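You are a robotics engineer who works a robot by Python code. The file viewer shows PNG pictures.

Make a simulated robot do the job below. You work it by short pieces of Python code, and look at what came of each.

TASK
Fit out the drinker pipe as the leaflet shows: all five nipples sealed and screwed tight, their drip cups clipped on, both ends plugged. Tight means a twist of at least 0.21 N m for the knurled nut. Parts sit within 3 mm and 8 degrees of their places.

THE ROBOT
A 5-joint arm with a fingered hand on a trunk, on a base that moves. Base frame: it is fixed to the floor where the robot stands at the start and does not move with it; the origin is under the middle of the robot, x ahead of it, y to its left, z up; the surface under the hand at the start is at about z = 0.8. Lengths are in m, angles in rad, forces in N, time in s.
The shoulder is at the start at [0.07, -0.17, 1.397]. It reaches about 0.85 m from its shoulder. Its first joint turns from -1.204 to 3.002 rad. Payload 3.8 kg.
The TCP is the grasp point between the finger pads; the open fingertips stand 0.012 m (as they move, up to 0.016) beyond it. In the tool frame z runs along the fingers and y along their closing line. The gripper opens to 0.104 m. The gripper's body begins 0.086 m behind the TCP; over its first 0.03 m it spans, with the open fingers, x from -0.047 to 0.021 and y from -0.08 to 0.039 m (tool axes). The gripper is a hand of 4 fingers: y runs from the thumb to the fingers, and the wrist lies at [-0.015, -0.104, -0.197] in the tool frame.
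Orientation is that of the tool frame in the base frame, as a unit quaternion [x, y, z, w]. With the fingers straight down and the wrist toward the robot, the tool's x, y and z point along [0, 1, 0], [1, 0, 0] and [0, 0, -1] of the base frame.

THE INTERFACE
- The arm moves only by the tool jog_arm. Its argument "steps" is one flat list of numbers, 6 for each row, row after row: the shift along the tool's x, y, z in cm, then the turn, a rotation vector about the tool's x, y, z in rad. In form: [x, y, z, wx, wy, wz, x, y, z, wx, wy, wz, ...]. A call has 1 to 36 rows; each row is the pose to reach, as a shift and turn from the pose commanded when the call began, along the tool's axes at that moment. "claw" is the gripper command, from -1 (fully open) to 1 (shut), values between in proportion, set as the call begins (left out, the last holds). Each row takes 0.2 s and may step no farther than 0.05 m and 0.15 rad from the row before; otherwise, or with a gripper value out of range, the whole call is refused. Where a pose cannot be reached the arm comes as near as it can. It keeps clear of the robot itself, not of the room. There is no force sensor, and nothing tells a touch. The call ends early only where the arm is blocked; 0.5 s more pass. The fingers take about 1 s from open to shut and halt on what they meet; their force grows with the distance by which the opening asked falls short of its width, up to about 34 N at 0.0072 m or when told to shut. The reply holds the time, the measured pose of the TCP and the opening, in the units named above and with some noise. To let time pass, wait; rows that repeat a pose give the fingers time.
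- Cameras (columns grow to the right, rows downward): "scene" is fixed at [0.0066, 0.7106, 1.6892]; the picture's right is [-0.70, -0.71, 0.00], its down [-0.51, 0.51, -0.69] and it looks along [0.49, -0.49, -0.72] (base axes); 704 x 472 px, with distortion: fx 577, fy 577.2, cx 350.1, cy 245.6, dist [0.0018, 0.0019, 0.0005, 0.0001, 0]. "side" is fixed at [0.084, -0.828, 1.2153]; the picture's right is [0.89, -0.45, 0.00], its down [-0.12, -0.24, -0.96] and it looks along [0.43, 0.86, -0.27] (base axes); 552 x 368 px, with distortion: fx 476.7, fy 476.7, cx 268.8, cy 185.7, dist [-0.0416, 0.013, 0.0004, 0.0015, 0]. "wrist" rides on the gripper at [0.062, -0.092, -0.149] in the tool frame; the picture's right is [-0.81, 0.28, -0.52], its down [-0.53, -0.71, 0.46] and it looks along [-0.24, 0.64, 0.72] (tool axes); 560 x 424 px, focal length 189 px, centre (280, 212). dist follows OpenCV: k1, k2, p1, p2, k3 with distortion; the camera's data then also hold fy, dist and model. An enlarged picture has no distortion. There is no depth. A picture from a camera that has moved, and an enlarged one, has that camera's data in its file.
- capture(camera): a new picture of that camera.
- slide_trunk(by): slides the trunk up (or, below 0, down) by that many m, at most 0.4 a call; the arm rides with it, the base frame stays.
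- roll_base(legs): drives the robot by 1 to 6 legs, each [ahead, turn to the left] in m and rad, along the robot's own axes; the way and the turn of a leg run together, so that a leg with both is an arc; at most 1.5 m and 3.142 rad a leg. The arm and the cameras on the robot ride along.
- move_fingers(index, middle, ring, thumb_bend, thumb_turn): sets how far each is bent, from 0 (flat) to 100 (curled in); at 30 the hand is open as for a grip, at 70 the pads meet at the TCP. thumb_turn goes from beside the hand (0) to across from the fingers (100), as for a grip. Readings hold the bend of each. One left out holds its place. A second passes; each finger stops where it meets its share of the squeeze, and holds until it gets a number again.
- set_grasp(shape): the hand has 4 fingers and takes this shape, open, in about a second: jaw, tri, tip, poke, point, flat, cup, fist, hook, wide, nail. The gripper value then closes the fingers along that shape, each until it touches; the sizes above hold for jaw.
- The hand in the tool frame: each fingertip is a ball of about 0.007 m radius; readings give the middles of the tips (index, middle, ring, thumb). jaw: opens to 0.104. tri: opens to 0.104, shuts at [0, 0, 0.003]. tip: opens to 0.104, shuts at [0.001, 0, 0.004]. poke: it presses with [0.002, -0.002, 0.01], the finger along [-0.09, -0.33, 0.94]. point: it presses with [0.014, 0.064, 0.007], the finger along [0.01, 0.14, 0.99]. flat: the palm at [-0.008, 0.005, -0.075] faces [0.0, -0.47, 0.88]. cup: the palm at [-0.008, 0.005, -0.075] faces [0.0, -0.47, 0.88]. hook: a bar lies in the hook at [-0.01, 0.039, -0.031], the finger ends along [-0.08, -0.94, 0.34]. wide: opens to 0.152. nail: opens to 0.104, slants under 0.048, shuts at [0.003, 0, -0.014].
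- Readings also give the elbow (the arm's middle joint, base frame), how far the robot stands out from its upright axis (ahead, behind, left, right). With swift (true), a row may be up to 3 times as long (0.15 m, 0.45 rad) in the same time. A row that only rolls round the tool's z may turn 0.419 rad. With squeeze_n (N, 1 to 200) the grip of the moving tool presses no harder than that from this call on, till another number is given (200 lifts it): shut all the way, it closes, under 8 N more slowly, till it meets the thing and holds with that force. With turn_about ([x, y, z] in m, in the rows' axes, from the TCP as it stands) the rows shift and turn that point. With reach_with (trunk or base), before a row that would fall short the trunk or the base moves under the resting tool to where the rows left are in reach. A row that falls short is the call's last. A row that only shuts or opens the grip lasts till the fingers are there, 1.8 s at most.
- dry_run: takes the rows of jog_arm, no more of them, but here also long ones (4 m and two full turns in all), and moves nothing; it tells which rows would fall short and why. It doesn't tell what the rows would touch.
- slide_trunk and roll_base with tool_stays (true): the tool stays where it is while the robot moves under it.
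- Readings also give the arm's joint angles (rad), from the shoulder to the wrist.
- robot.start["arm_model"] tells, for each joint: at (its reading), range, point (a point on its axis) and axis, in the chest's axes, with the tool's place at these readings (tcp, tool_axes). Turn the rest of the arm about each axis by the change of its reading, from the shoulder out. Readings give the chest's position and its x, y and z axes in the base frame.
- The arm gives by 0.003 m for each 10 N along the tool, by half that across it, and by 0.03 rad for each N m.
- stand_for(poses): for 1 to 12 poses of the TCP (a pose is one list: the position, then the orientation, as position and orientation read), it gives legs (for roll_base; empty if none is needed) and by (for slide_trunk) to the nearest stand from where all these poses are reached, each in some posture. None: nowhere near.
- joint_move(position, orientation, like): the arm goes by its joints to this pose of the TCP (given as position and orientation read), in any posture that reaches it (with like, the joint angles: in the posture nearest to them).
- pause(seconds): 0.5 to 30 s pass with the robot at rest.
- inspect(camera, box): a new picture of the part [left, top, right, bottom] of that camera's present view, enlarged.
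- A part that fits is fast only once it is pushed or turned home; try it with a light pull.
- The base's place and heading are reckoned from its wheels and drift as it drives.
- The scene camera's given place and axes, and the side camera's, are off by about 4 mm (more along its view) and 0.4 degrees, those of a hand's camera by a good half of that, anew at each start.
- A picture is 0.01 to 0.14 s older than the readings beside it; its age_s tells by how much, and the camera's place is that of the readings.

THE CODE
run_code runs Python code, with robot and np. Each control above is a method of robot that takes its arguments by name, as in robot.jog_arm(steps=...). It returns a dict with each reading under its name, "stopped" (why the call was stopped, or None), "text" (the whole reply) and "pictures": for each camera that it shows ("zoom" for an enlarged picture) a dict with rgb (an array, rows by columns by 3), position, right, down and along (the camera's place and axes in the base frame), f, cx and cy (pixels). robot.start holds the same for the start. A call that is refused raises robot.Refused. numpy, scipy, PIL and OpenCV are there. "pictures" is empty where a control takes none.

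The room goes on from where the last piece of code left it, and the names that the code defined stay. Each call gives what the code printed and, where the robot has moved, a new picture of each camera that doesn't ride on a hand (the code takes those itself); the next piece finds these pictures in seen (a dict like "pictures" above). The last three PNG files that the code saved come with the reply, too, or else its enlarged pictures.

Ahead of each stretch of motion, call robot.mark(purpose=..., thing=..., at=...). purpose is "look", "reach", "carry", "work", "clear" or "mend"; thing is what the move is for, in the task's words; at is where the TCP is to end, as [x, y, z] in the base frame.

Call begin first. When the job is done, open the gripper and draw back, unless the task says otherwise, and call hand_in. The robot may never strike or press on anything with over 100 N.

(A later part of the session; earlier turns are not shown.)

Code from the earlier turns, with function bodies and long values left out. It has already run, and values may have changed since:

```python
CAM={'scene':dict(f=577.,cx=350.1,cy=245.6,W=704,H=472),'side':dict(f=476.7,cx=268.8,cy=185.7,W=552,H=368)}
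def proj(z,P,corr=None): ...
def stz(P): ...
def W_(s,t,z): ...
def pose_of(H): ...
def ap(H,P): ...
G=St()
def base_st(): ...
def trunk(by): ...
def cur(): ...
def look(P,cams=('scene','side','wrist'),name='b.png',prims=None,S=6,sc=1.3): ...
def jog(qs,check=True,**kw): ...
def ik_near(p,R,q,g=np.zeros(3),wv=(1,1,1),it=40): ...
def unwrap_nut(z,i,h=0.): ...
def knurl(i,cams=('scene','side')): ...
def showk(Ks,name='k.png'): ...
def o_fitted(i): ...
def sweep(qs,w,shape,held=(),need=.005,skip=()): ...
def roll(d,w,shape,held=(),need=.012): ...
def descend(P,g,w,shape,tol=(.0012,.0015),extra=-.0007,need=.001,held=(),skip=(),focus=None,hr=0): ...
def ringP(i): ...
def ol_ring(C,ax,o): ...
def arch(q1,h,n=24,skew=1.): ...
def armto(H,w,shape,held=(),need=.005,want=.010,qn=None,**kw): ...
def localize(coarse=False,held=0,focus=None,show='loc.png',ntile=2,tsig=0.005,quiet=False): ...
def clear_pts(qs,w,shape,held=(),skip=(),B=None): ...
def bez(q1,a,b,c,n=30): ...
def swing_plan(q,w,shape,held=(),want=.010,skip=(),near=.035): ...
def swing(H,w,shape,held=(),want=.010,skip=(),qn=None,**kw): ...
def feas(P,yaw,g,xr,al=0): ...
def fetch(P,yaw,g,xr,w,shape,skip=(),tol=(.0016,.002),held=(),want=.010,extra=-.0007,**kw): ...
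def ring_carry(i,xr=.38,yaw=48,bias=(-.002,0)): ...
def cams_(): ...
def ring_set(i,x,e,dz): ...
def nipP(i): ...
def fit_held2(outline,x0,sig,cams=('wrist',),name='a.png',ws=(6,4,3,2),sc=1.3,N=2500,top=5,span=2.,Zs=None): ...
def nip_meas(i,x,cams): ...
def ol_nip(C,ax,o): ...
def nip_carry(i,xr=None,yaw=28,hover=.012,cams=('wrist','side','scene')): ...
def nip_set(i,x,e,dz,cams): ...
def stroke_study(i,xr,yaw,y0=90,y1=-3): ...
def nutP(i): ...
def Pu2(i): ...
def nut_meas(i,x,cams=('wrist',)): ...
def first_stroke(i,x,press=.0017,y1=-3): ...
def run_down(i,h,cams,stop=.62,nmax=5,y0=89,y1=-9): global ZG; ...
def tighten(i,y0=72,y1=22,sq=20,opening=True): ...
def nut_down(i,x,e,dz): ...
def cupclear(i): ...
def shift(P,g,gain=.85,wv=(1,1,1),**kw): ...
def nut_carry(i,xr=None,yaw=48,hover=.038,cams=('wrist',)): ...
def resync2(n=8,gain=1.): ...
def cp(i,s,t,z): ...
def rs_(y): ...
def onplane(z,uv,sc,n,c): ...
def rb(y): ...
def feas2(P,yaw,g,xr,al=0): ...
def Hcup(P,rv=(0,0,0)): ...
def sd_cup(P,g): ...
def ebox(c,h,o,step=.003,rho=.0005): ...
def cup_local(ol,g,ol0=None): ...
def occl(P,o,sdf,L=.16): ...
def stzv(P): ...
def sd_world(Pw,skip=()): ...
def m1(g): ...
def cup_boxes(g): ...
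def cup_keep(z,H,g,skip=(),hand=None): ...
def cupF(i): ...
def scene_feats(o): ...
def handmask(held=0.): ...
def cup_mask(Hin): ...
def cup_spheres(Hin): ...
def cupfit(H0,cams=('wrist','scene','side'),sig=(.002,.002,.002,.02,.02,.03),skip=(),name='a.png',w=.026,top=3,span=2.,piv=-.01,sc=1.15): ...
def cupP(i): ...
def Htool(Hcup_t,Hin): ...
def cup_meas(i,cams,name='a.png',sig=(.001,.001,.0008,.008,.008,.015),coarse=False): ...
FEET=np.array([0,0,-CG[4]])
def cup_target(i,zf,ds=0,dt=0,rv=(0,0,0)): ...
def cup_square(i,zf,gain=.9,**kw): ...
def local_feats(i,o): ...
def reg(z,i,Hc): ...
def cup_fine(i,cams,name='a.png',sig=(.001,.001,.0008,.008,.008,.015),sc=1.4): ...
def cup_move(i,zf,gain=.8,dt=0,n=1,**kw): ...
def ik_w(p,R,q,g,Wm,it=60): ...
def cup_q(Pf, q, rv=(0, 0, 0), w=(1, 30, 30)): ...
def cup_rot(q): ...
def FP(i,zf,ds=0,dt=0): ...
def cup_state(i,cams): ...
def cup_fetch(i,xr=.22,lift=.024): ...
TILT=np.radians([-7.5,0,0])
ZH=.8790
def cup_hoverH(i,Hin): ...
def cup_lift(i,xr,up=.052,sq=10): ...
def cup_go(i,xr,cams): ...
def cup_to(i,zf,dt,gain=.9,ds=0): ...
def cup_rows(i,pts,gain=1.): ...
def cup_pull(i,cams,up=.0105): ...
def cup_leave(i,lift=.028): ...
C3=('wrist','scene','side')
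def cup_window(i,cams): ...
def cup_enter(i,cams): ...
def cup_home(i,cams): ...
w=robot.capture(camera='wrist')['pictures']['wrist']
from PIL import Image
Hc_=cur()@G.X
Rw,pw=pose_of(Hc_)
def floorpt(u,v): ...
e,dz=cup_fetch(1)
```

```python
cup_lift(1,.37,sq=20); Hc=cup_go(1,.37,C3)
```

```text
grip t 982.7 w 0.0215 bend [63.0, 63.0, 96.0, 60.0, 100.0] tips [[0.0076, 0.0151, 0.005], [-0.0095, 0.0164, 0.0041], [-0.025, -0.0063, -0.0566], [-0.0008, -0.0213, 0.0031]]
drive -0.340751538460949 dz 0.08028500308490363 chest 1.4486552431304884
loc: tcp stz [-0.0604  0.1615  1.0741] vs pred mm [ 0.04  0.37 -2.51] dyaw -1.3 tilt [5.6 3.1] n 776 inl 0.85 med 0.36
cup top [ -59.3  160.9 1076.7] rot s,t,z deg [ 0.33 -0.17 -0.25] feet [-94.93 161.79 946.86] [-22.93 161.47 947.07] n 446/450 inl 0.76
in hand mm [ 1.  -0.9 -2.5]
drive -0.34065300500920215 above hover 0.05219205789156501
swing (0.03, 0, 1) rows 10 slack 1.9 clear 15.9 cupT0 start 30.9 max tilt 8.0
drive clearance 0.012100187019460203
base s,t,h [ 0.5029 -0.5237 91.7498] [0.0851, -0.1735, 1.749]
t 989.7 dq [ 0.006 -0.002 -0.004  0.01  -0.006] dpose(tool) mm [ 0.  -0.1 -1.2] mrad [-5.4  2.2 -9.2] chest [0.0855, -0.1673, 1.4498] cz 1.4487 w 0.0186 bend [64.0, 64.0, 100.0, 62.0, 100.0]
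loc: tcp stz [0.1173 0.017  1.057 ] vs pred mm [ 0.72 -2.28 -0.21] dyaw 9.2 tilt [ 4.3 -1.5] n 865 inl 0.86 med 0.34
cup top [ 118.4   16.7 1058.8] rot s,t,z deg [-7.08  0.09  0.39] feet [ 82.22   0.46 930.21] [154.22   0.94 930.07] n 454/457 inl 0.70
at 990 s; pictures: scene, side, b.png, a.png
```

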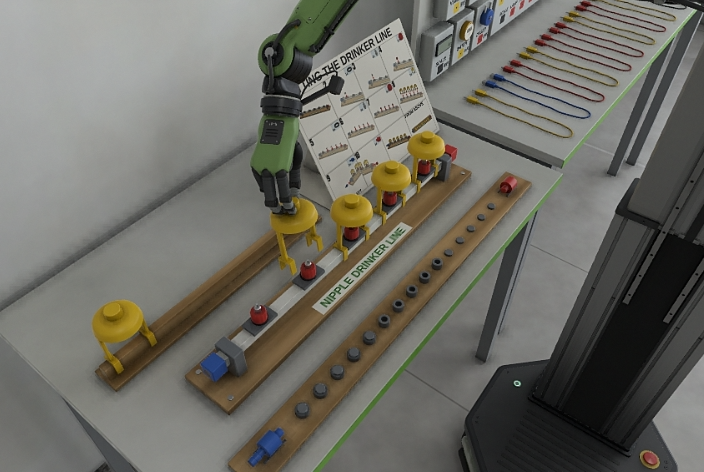

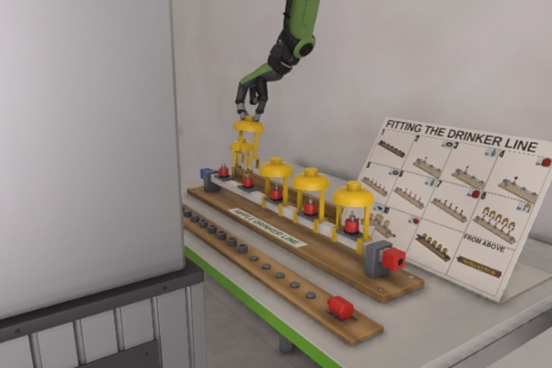

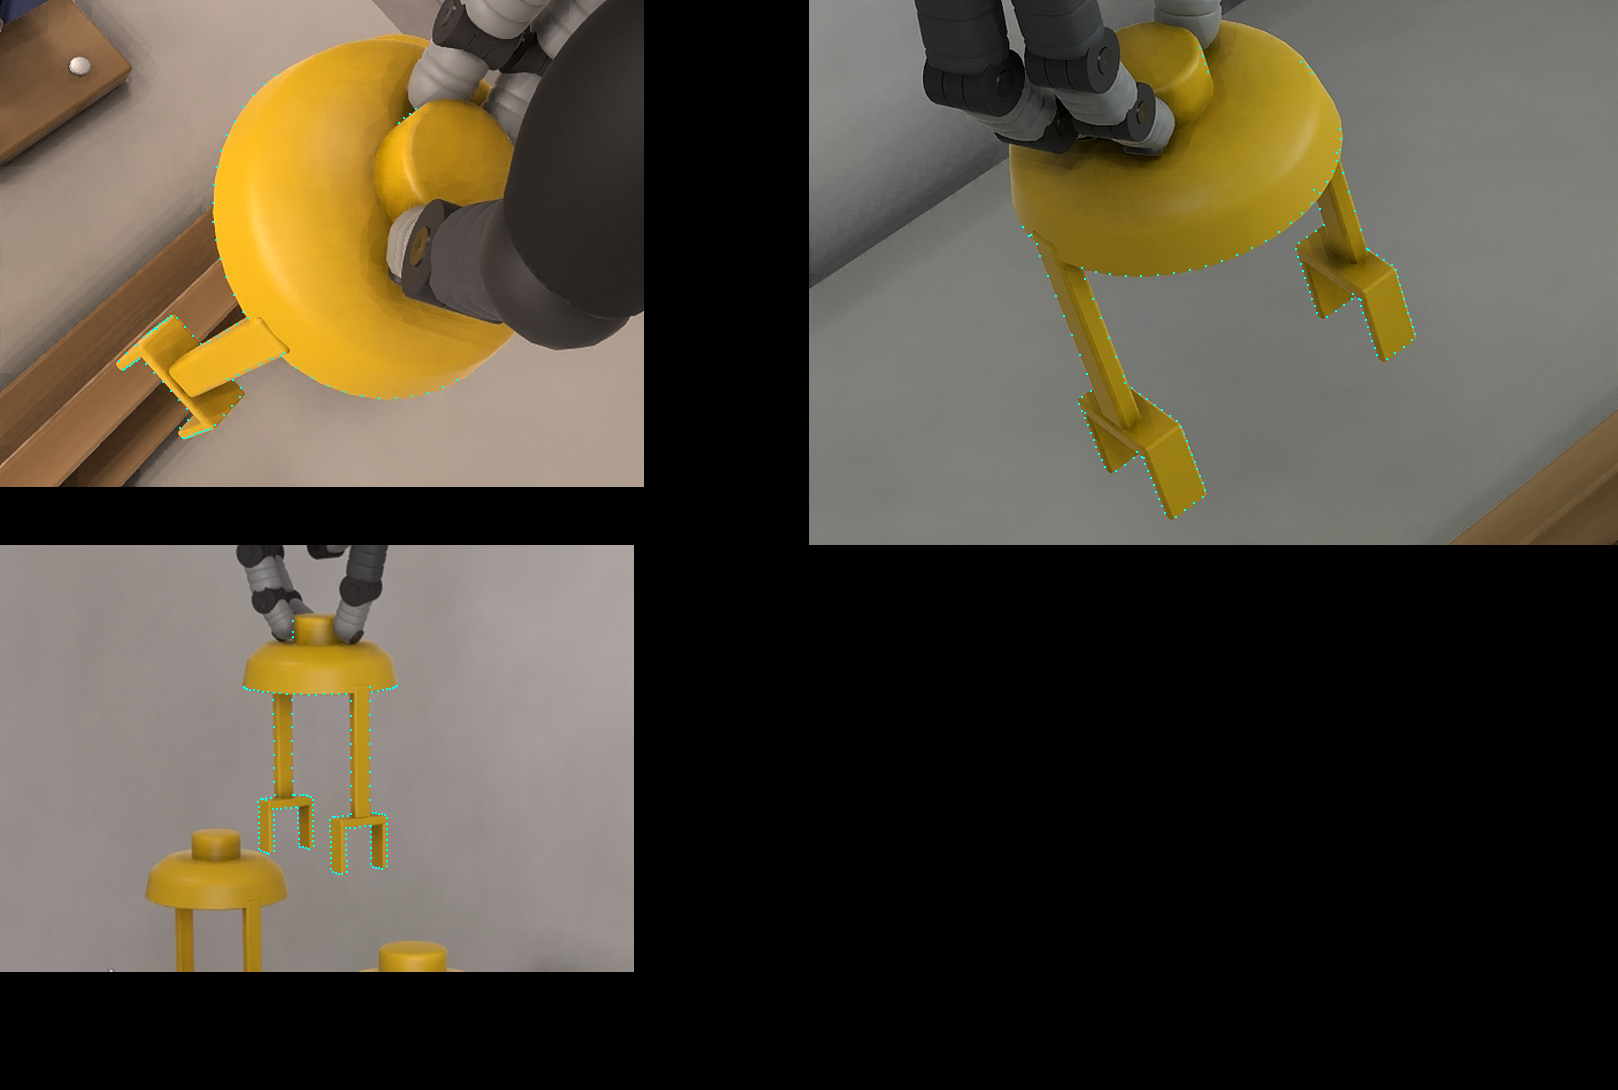

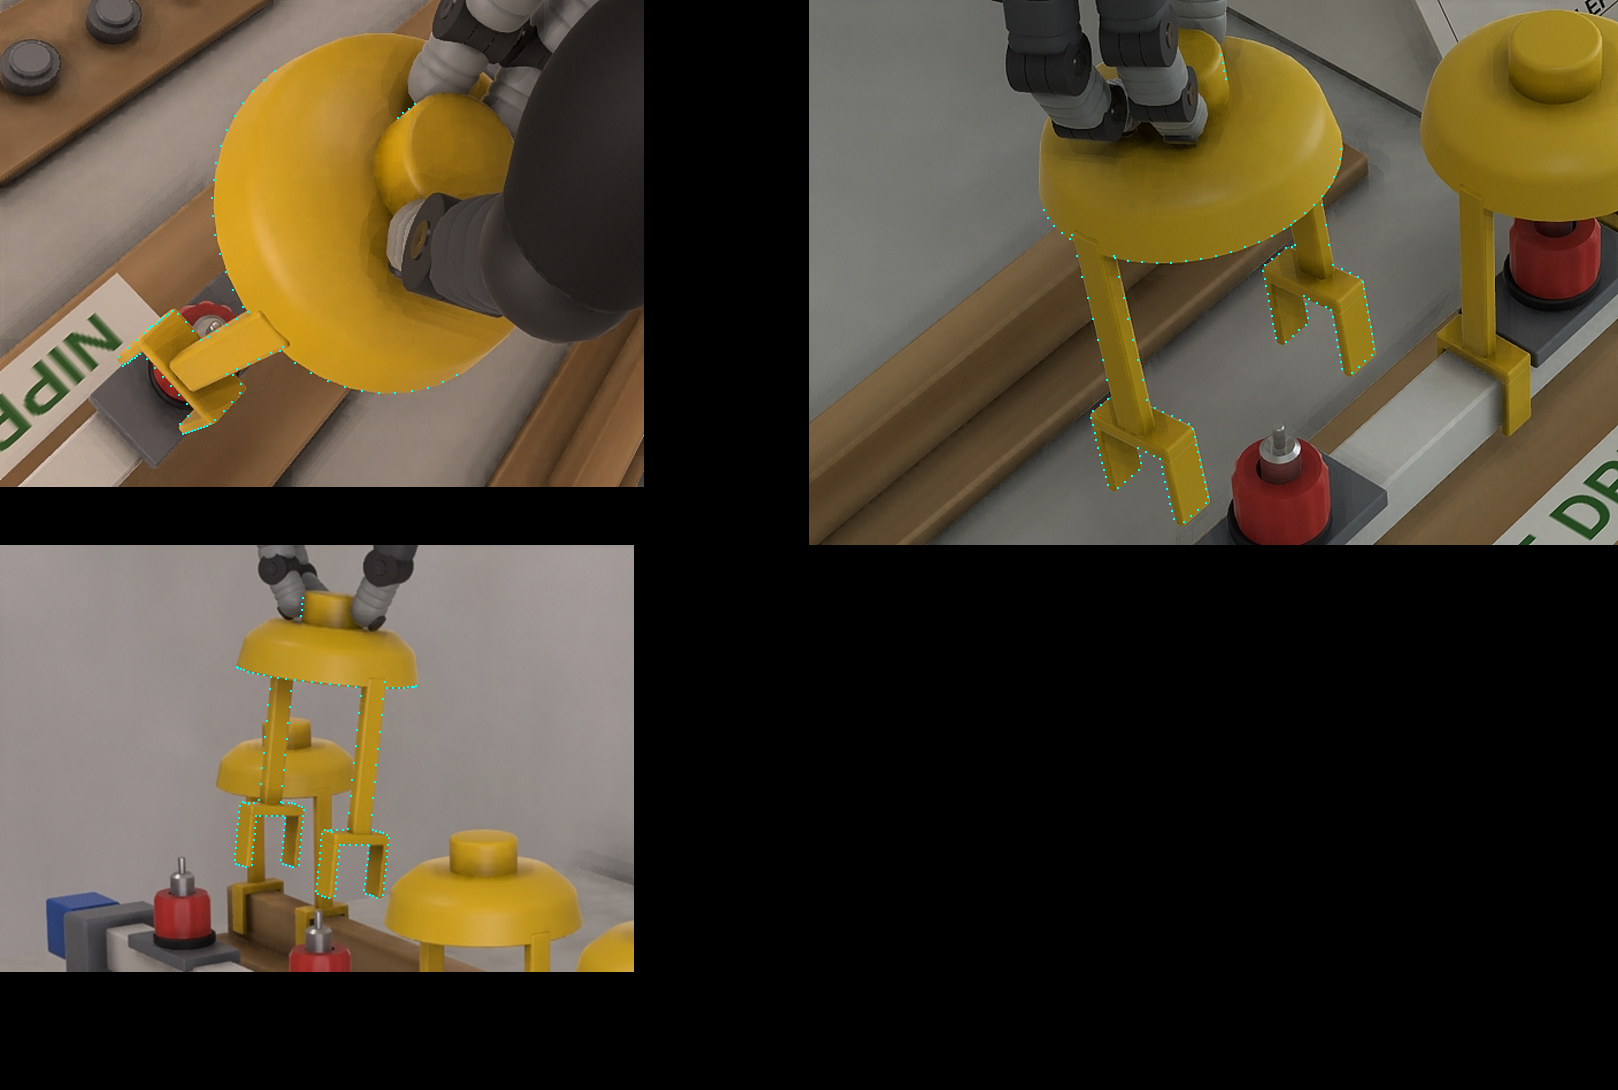

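```python
dz=cup_square(1,ZH,gain=.97,dt=.0016,rv=TILT)
Hc=cup_meas(1,C3,name=None)
Pn=stz(ap(Hc,FEET));print(Pn)
assert abs(Pn[0]-.13)<.003 and abs(Pn[1]-.0016)<.003
trunk(ZH-Pn[2]+.0004); cup_meas(1,C3,name=None); Hc=cup_fine(1,C3)
```

```text
dq [-0.0069 -0.0269 -0.0052  0.0065 -0.0182] arm moves z by -8.0 trunk -0.0431
loc: tcp stz [0.1318 0.0186 1.0502] vs pred mm [ 3.23 -0.15  1.41] dyaw -2.6 tilt [ 5.8 -1.3] n 898 inl 0.88 med 0.32
cup top [ 132.7   18.4 1051.9] rot s,t,z deg [-7.68  0.13 -0.01] feet [ 96.39   1.06 923.48] [168.39   1.03 923.31] n 448/451 inl 0.71
[0.1324 0.001  0.9234]
loc: tcp stz [0.1312 0.0186 1.0064] vs pred mm [-0.62 -0.03  0.17] dyaw -0.4 tilt [ 1.9 -1.7] n 836 inl 0.87 med 0.31
cup top [ 132.2   18.7 1008.2] rot s,t,z deg [-7.88  0.17 -0.53] feet [ 95.75   1.23 879.82] [167.75   0.55 879.65] n 426/429 inl 0.76
 reg wrist [0.71 0.65] px = 0.28 mm/px n 20 inl 0.85
 reg scene [-0.08  0.44] px = 0.31 mm/px n 60 inl 0.77
 reg side [0.17 0.33] px = 0.44 mm/px n 49 inl 0.96
fine: top [ 132.24   18.72 1008.27] rot [-7.93  0.18 -0.49] feet off [  1.76   1.15 879.91] [  1.75   0.52 879.72] n 404/409 inl 0.71
at 992 s; pictures: scene, side, a.png
```

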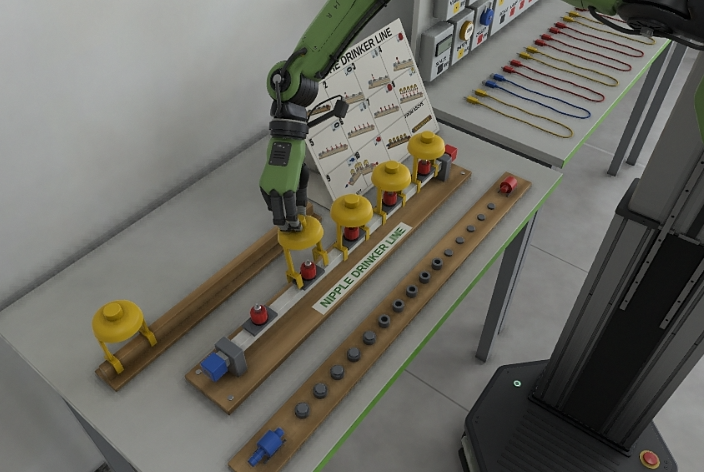

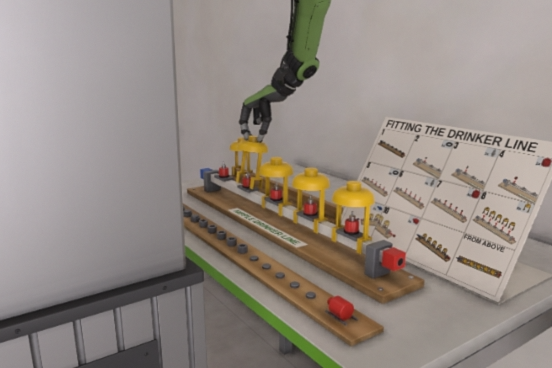

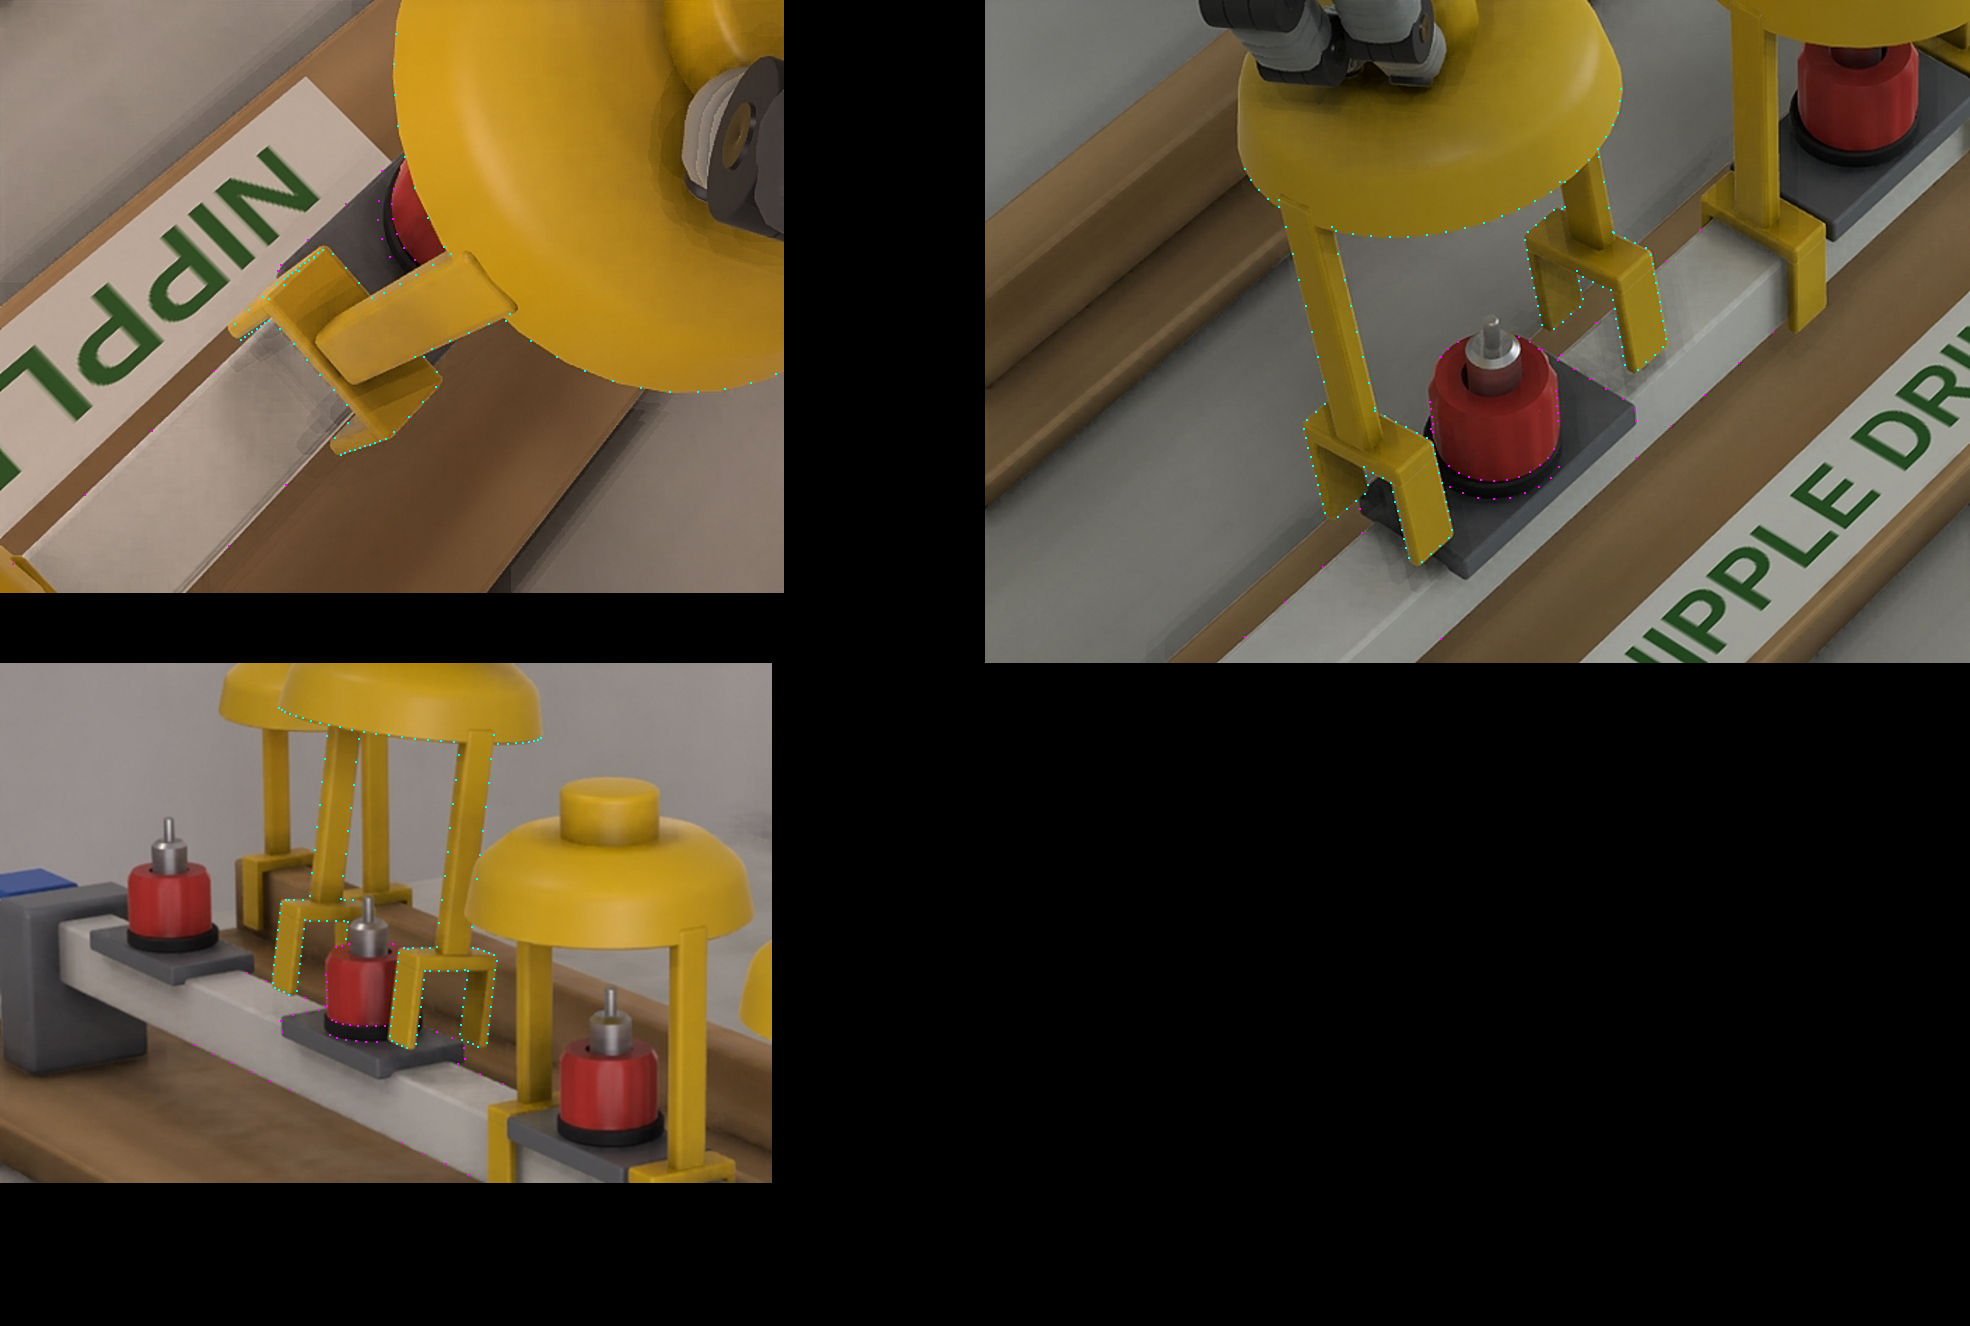

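```python
jog([cup_to(1,.8785,.0016)]);cup_meas(1,C3,name=None); Hc=cup_fine(1,C3,name=None)
if np.abs(G.feet[:,0]).max()<.0007:
    Hc=cup_window(1,C3)
```

```text
loc: tcp stz [0.1284 0.0171 1.0047] vs pred mm [-0.78 -0.18 -0.62] dyaw 1.1 tilt [ 5.9 -1. ] n 858 inl 0.85 med 0.34
cup top [ 129.5   17.1 1006.6] rot s,t,z deg [-7.24 -0.03 -0.01] feet [ 93.53   0.79 877.92] [165.53   0.78 877.95] n 427/428 inl 0.76
 reg wrist [0.66 0.62] px = 0.27 mm/px n 20 inl 0.90
 reg scene [0.07 0.14] px = 0.31 mm/px n 58 inl 0.78
 reg side [0.21 0.3 ] px = 0.44 mm/px n 48 inl 0.94
fine: top [ 129.45   17.11 1006.69] rot [-7.26 -0.04  0.  ] feet off [ -0.46   0.72 878.02] [ -0.46   0.73 878.06] n 405/406 inl 0.72
lean [-7.2, -6.44, -5.71]
loc: tcp stz [0.1293 0.0151 0.9979] vs pred mm [ 0.35  0.5  -0.12] dyaw -1.5 tilt [ 3.8 -7. ] n 868 inl 0.84 med 0.33
cup top [ 130.5   15.1 1000. ] rot s,t,z deg [-5.58  0.42 -0.16] feet [ 93.49   2.58 871.17] [165.49   2.35 870.65] n 409/411 inl 0.77
 reg wrist [0.75 0.6 ] px = 0.27 mm/px n 21 inl 0.81
 reg scene [0.1  0.22] px = 0.31 mm/px n 60 inl 0.75
 reg side [0.09 0.26] px = 0.44 mm/px n 51 inl 0.88
fine: top [ 130.49   15.01 1000.02] rot [-5.58  0.44 -0.2 ] feet off [ -0.52   2.53 871.22] [ -0.53   2.26 870.68] n 383/392 inl 0.74
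at 993 s; pictures: scene, side, b.png
```

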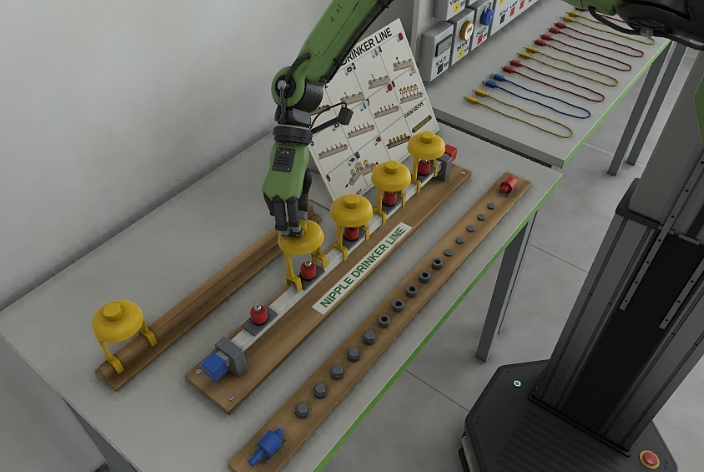

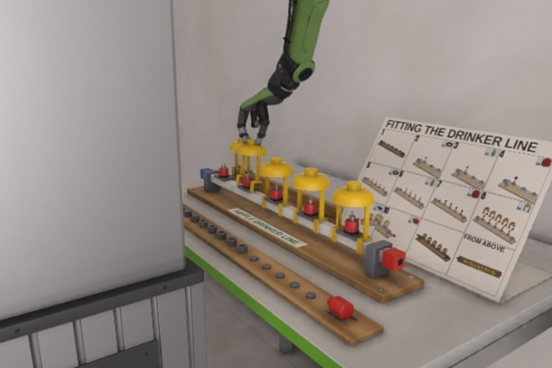

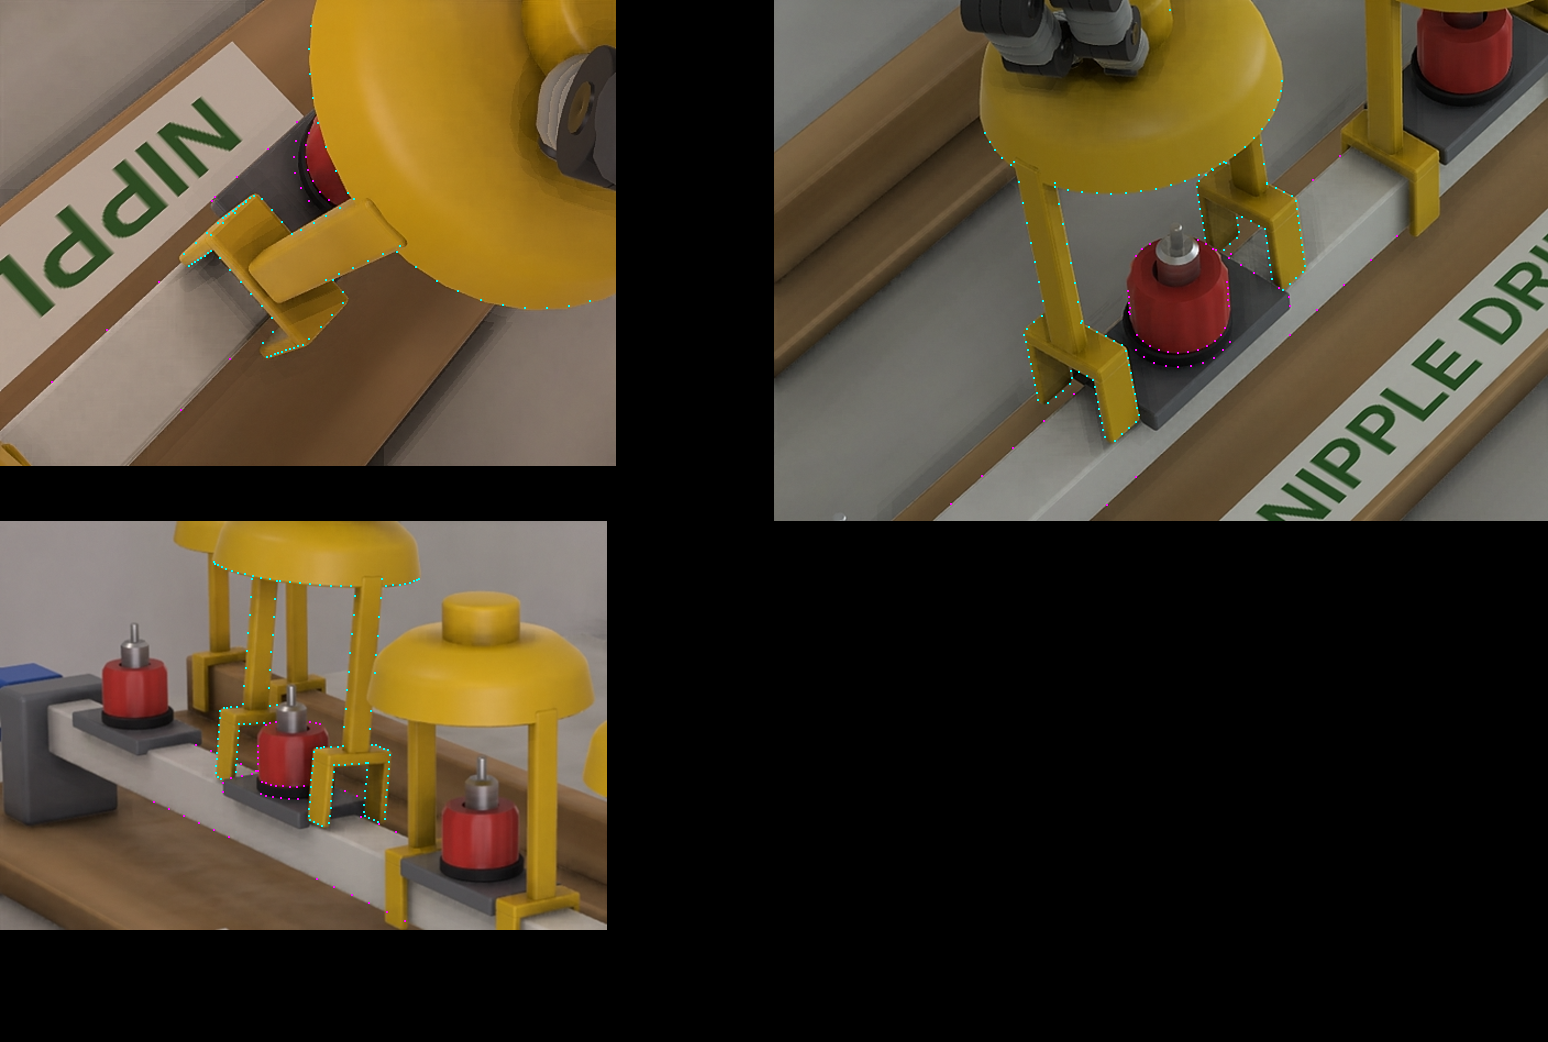

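```python
Hc=cup_enter(1,C3)
```

```text
lean [-5.45, -5.63, -5.74, -5.38, -4.35]
loc: tcp stz [0.1285 0.0093 0.9929] vs pred mm [-0.36  0.16  0.58] dyaw 6.1 tilt [ 7.3 -5.3] n 889 inl 0.83 med 0.36
cup top [129.6   9.2 994.9] rot s,t,z deg [-4.33 -0.04  0.33] feet [ 93.71  -0.81 865.53] [165.71  -0.4  865.57] n 377/384 inl 0.76
 reg wrist [1.22 0.15] px = 0.26 mm/px n 17 inl 0.88
 reg scene [-0.08  0.38] px = 0.31 mm/px n 61 inl 0.77
 reg side [0.16 0.27] px = 0.44 mm/px n 51 inl 0.90
fine: top [129.7    9.05 994.9 ] rot [-4.26 -0.01  0.31] feet off [ -0.26  -0.78 865.57] [ -0.26  -0.39 865.57] n 354/367 inl 0.76
moved in hand (mrad, mm) [ 5.2  1.3 -0.5  0.1 -0.  -0.2]
at 995 s; pictures: scene, side, a.png
```

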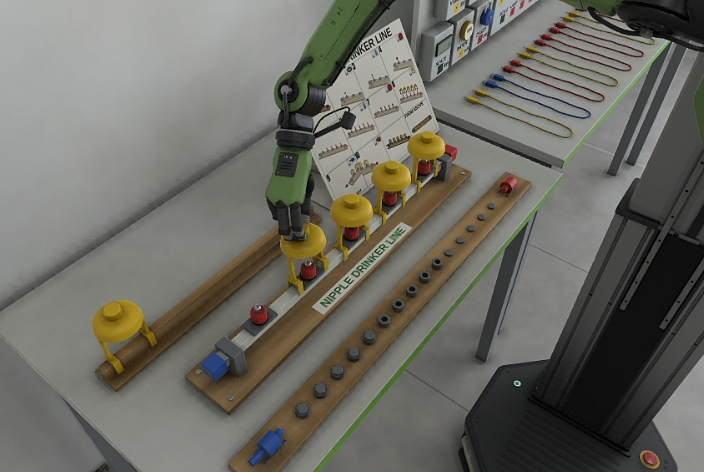

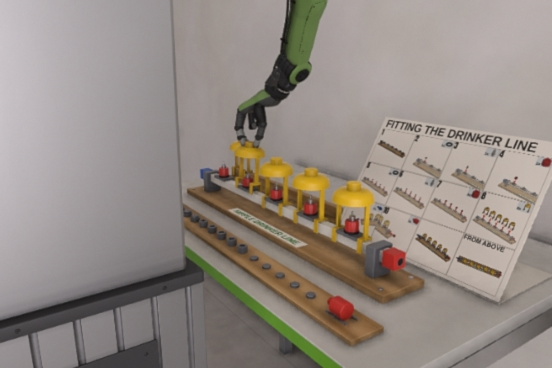

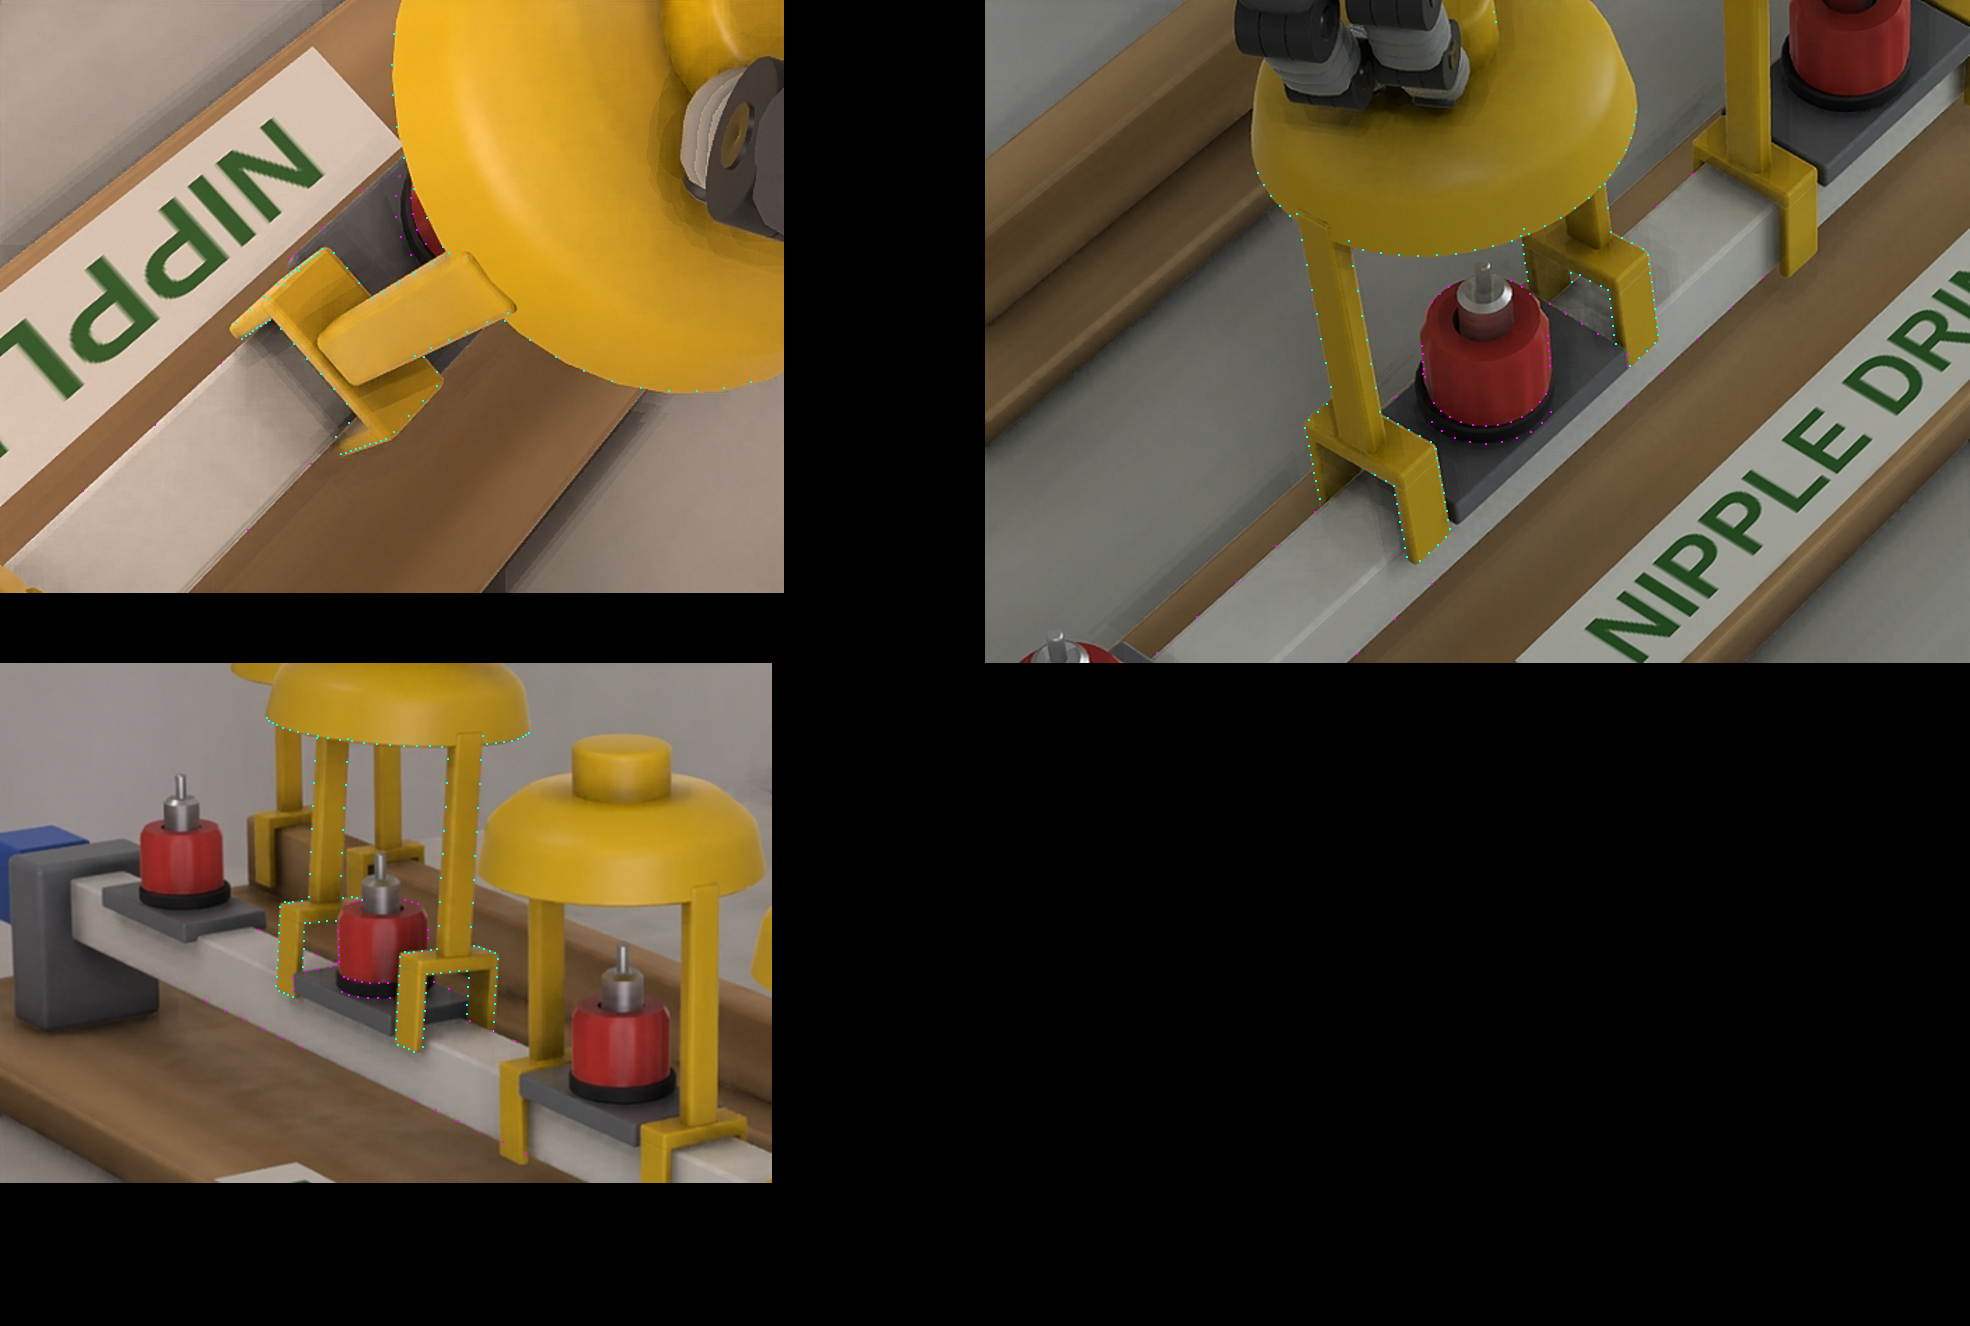

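```python
Hc=cup_home(1,C3)
assert abs(stz(Hc[:3,3])[2]-.9765)<.0008
Hc=cup_pull(1,C3,.010)
```

```text
upright at 0.850500000000001 -0.01
lean [-3.37, -2.33, -1.22, -0.01]
t 996.6 dq [ 0.005  0.012 -0.015  0.023  0.011] dpose(tool) mm [-5.1  5.5 -5.8] mrad [-4.3  5.4 -4.7] chest [0.082, -0.1757, 1.394] cz 1.3945 w 0.0181 bend [65.0, 65.0, 100.0, 60.0, 100.0]
loc: tcp stz [0.1278 0.0003 0.9742] vs pred mm [-1.   -0.06  6.17] dyaw -4.1 tilt [ 4.2 -3. ] n 793 inl 0.84 med 0.33
cup top [129.9  -0.3 976.7] rot s,t,z deg [ 0.07 -0.04  0.58] feet [ 93.98  -0.49 846.97] [165.97   0.25 847.02] n 333/343 inl 0.80
 reg wrist [1.58 0.31] px = 0.24 mm/px n 7 inl 0.86
 reg scene [0.09 0.17] px = 0.31 mm/px n 50 inl 0.70
 reg side [-0.38  0.23] px = 0.44 mm/px n 52 inl 0.87
fine: top [129.96  -0.28 976.68] rot [ 0.1  -0.04  0.55] feet off [  0.05  -0.41 846.96] [  0.05   0.29 847.02] n 312/321 inl 0.74
moved in hand (mrad, mm) [-0.9  2.  13.8  1.  -0.2  0.5]
grip t 997.2 w 0.0193 bend [65.0, 65.0, 100.0, 61.0, 100.0] tips [[0.0086, 0.0141, 0.0039], [-0.0091, 0.0151, 0.0023], [-0.0249, -0.0033, -0.0659], [-0.0009, -0.0208, 0.0024]]
loc: tcp stz [0.1291 0.0006 0.9766] vs pred mm [ 1.34  0.27 -7.65] dyaw 2.3 tilt [ 4.2 -1.3] n 826 inl 0.85 med 0.31
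cup top [130.   -0.2 976.7] rot s,t,z deg [0.04 0.07 0.64] feet [ 93.88  -0.49 847.07] [165.88   0.31 846.98] n 334/344 inl 0.79
 reg wrist [0.8  0.89] px = 0.25 mm/px n 8 inl 0.88
 reg scene [0.05 0.29] px = 0.31 mm/px n 50 inl 0.70
 reg side [-0.35  0.24] px = 0.44 mm/px n 51 inl 0.90
fine: top [130.06  -0.33 976.77] rot [0.1  0.05 0.54] feet off [ -0.05  -0.44 847.11] [ -0.06   0.24 847.05] n 316/323 inl 0.75
moved in hand (mrad, mm) [ 0.3  3.2 -2.6 -1.2 -0.3 -2.3]
tcp went 2.3 w 0.019
at 998 s; pictures: scene, side, a.png
```

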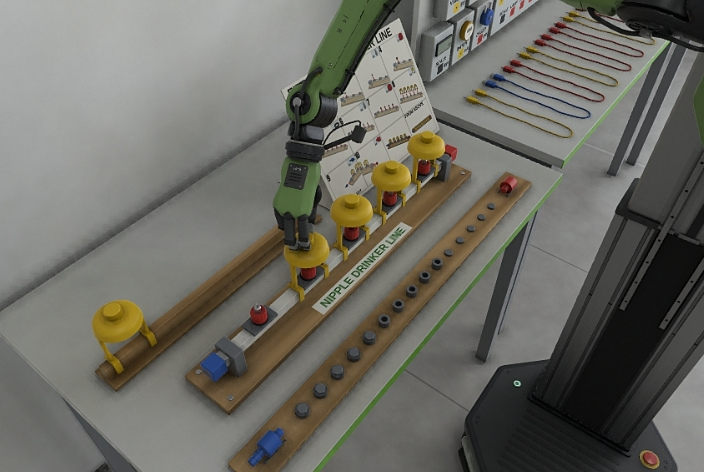

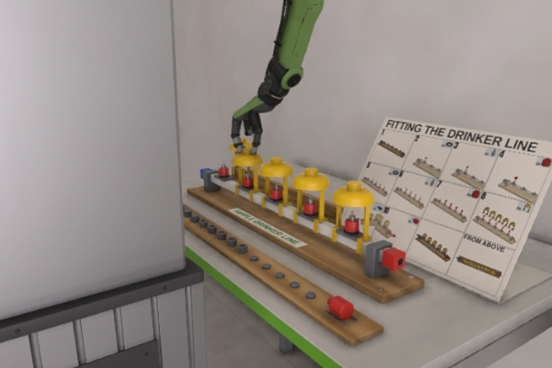

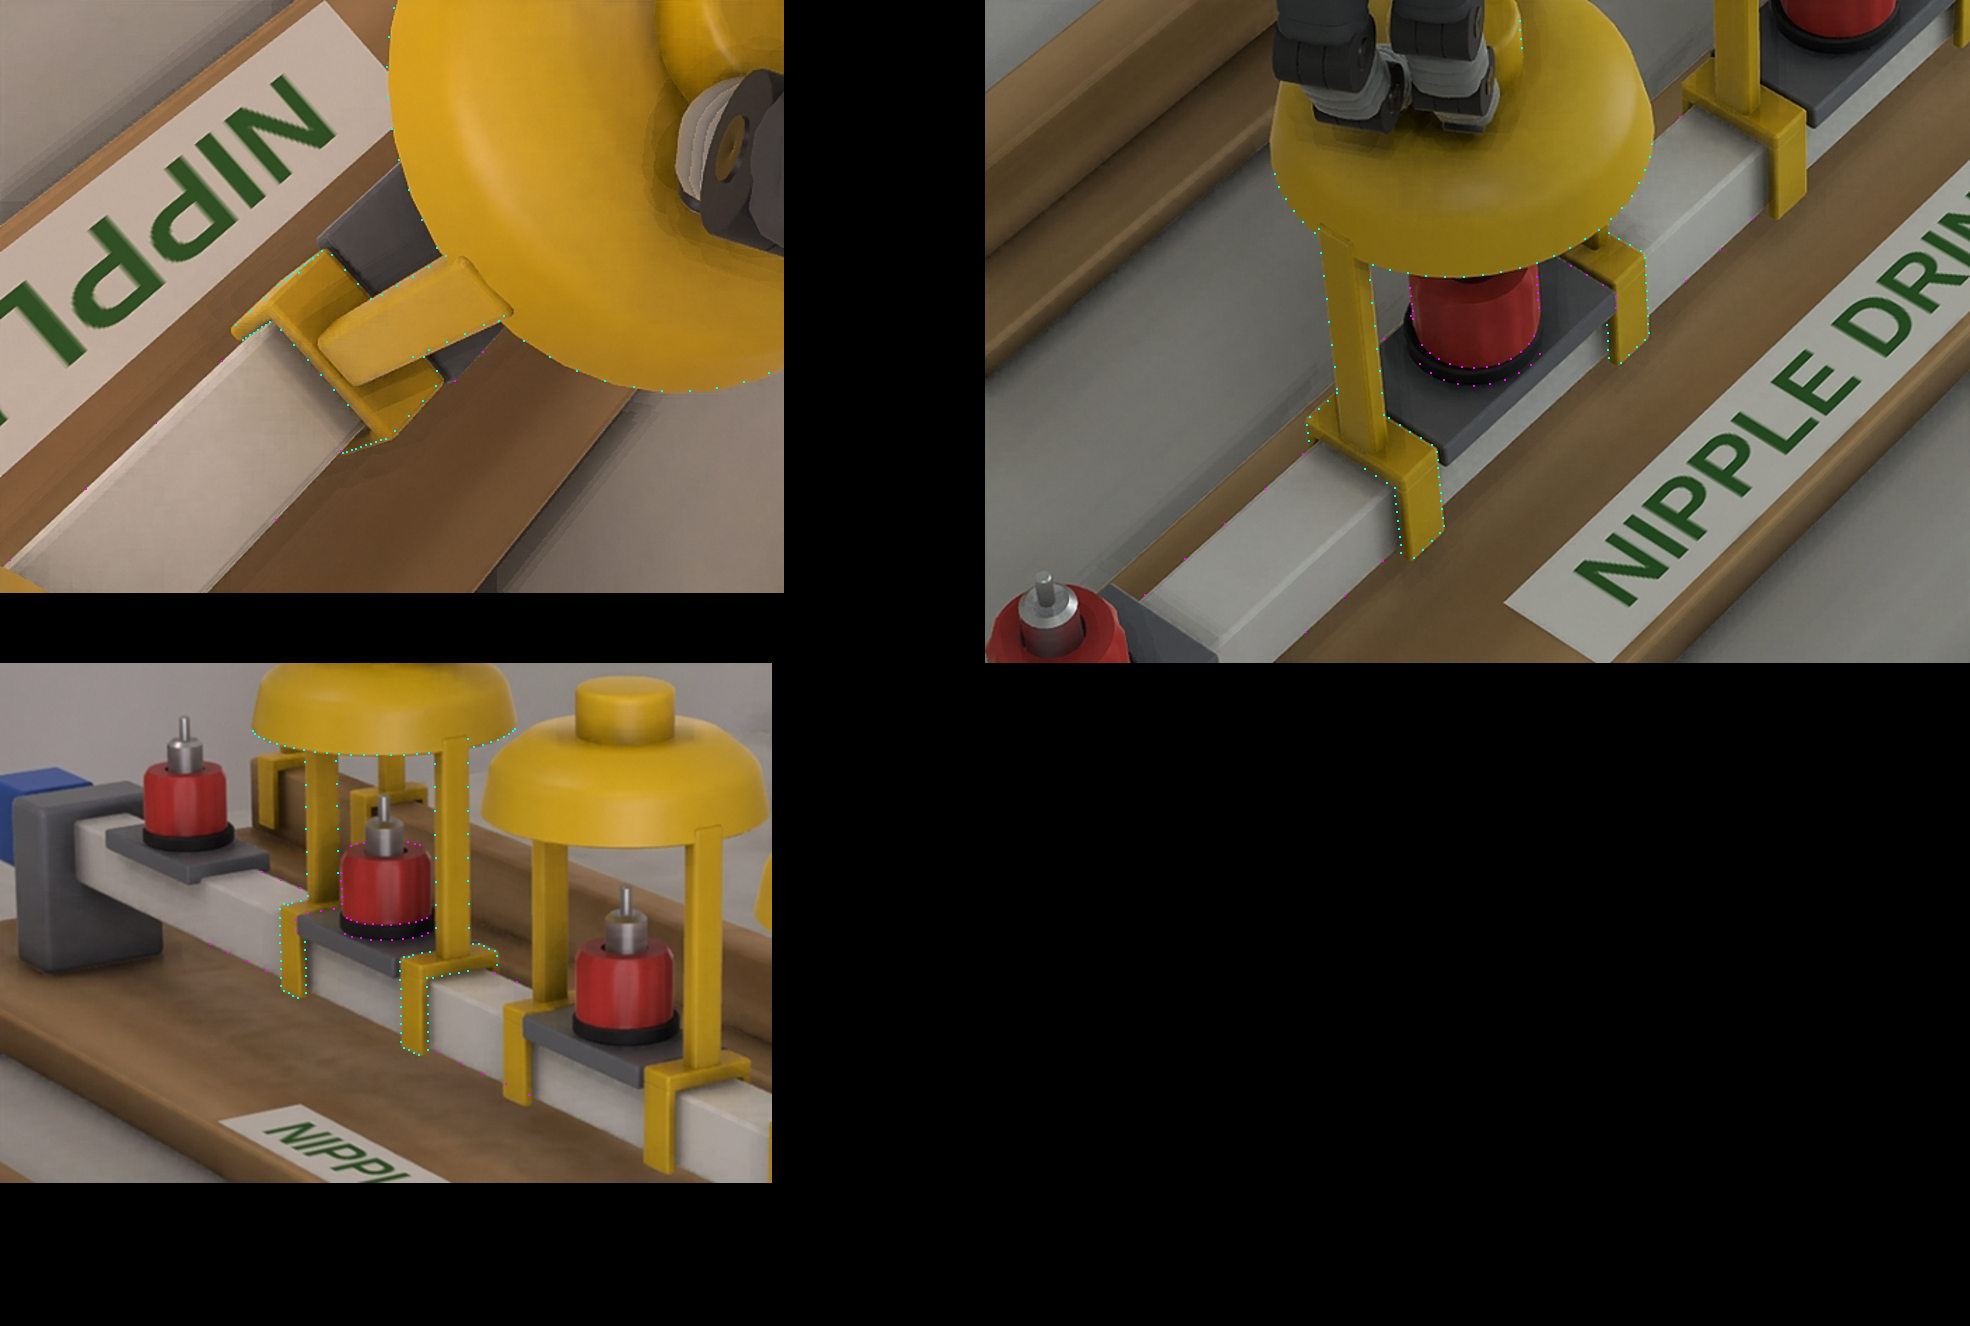

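```python
cup_leave(1);resync2(n=0,gain=.7)
e,dz=cup_fetch(0);print(e,dz)
look(cupP(0),('wrist','scene'),'a.png')
```

```text
grip t 999.3 w 0.0395 bend [54.0, 54.0, 96.0, 55.0, 100.0] tips [[0.0077, 0.0269, 0.0036], [-0.0094, 0.0283, 0.0045], [-0.0257, -0.0073, -0.0559], [-0.001, -0.0281, 0.0025]]
t 1000.3 dq [ 0.003 -0.    -0.006  0.014 -0.005] dpose(tool) mm [-1.3 -1.4 -1.1] mrad [-3.6  1.9 -8.1] chest [0.086, -0.1692, 1.433] cz 1.4325 w 0.0396 bend [54.0, 54.0, 95.0, 55.0, 100.0]
resync by [ 0.0009 -0.0005 -0.0053  0.0087 -0.0038] sd [0. 0. 0. 0. 0.] 1
tilt [ 3.1 -0.1] [ 0.5098 -0.5253 92.0617]
base s,t,h [ 0.0802 -0.5414 92.5393] [0.0095, 0.2535, 1.758]
loc: tcp stz [-0.306  -0.0177  1.0039] vs pred mm [-1.14  0.94 -0.68] dyaw 2.7 tilt [0.8 0.5] n 107 inl 0.87 med 0.23
dz -0.12593849521465314
swing (0, 0, 1) rows 10 slack 75.7 clear 87.7 cupT0 start 168.0 max tilt 0.5
loc: tcp stz [-0.1644  0.1605  1.0711] vs pred mm [ 2.95 -0.81  1.47] dyaw -5.2 tilt [5.9 1.7] n 817 inl 0.75 med 0.38
target - grip: tool x,y mm [-1.77  2.49] dz mm -127.4
nudge dq [ 0.001   0.0055 -0.0034  0.0033  0.0056] z moves mm 2.6
loc: tcp stz [-0.1666  0.1616  0.9449] vs pred mm [0.1  0.49 1.54] dyaw -1.3 tilt [2.  2.6] n 569 inl 0.69 med 0.52
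t 1008.0 dq [ 0.003  0.004 -0.001  0.006  0.005] dpose(tool) mm [-0.   1.  -3.2] mrad [-2.7  4.2 -2.5] chest [0.0086, 0.2508, 1.3006] cz 1.3022 w 0.0399 bend [54.0, 54.0, 95.0, 55.0, 100.0]
target - grip: tool x,y mm [0.08 0.77] dz mm -1.2
[0.0001 0.0008] -0.0012355575811767716
at 1008 s; pictures: scene, side, a.png
```

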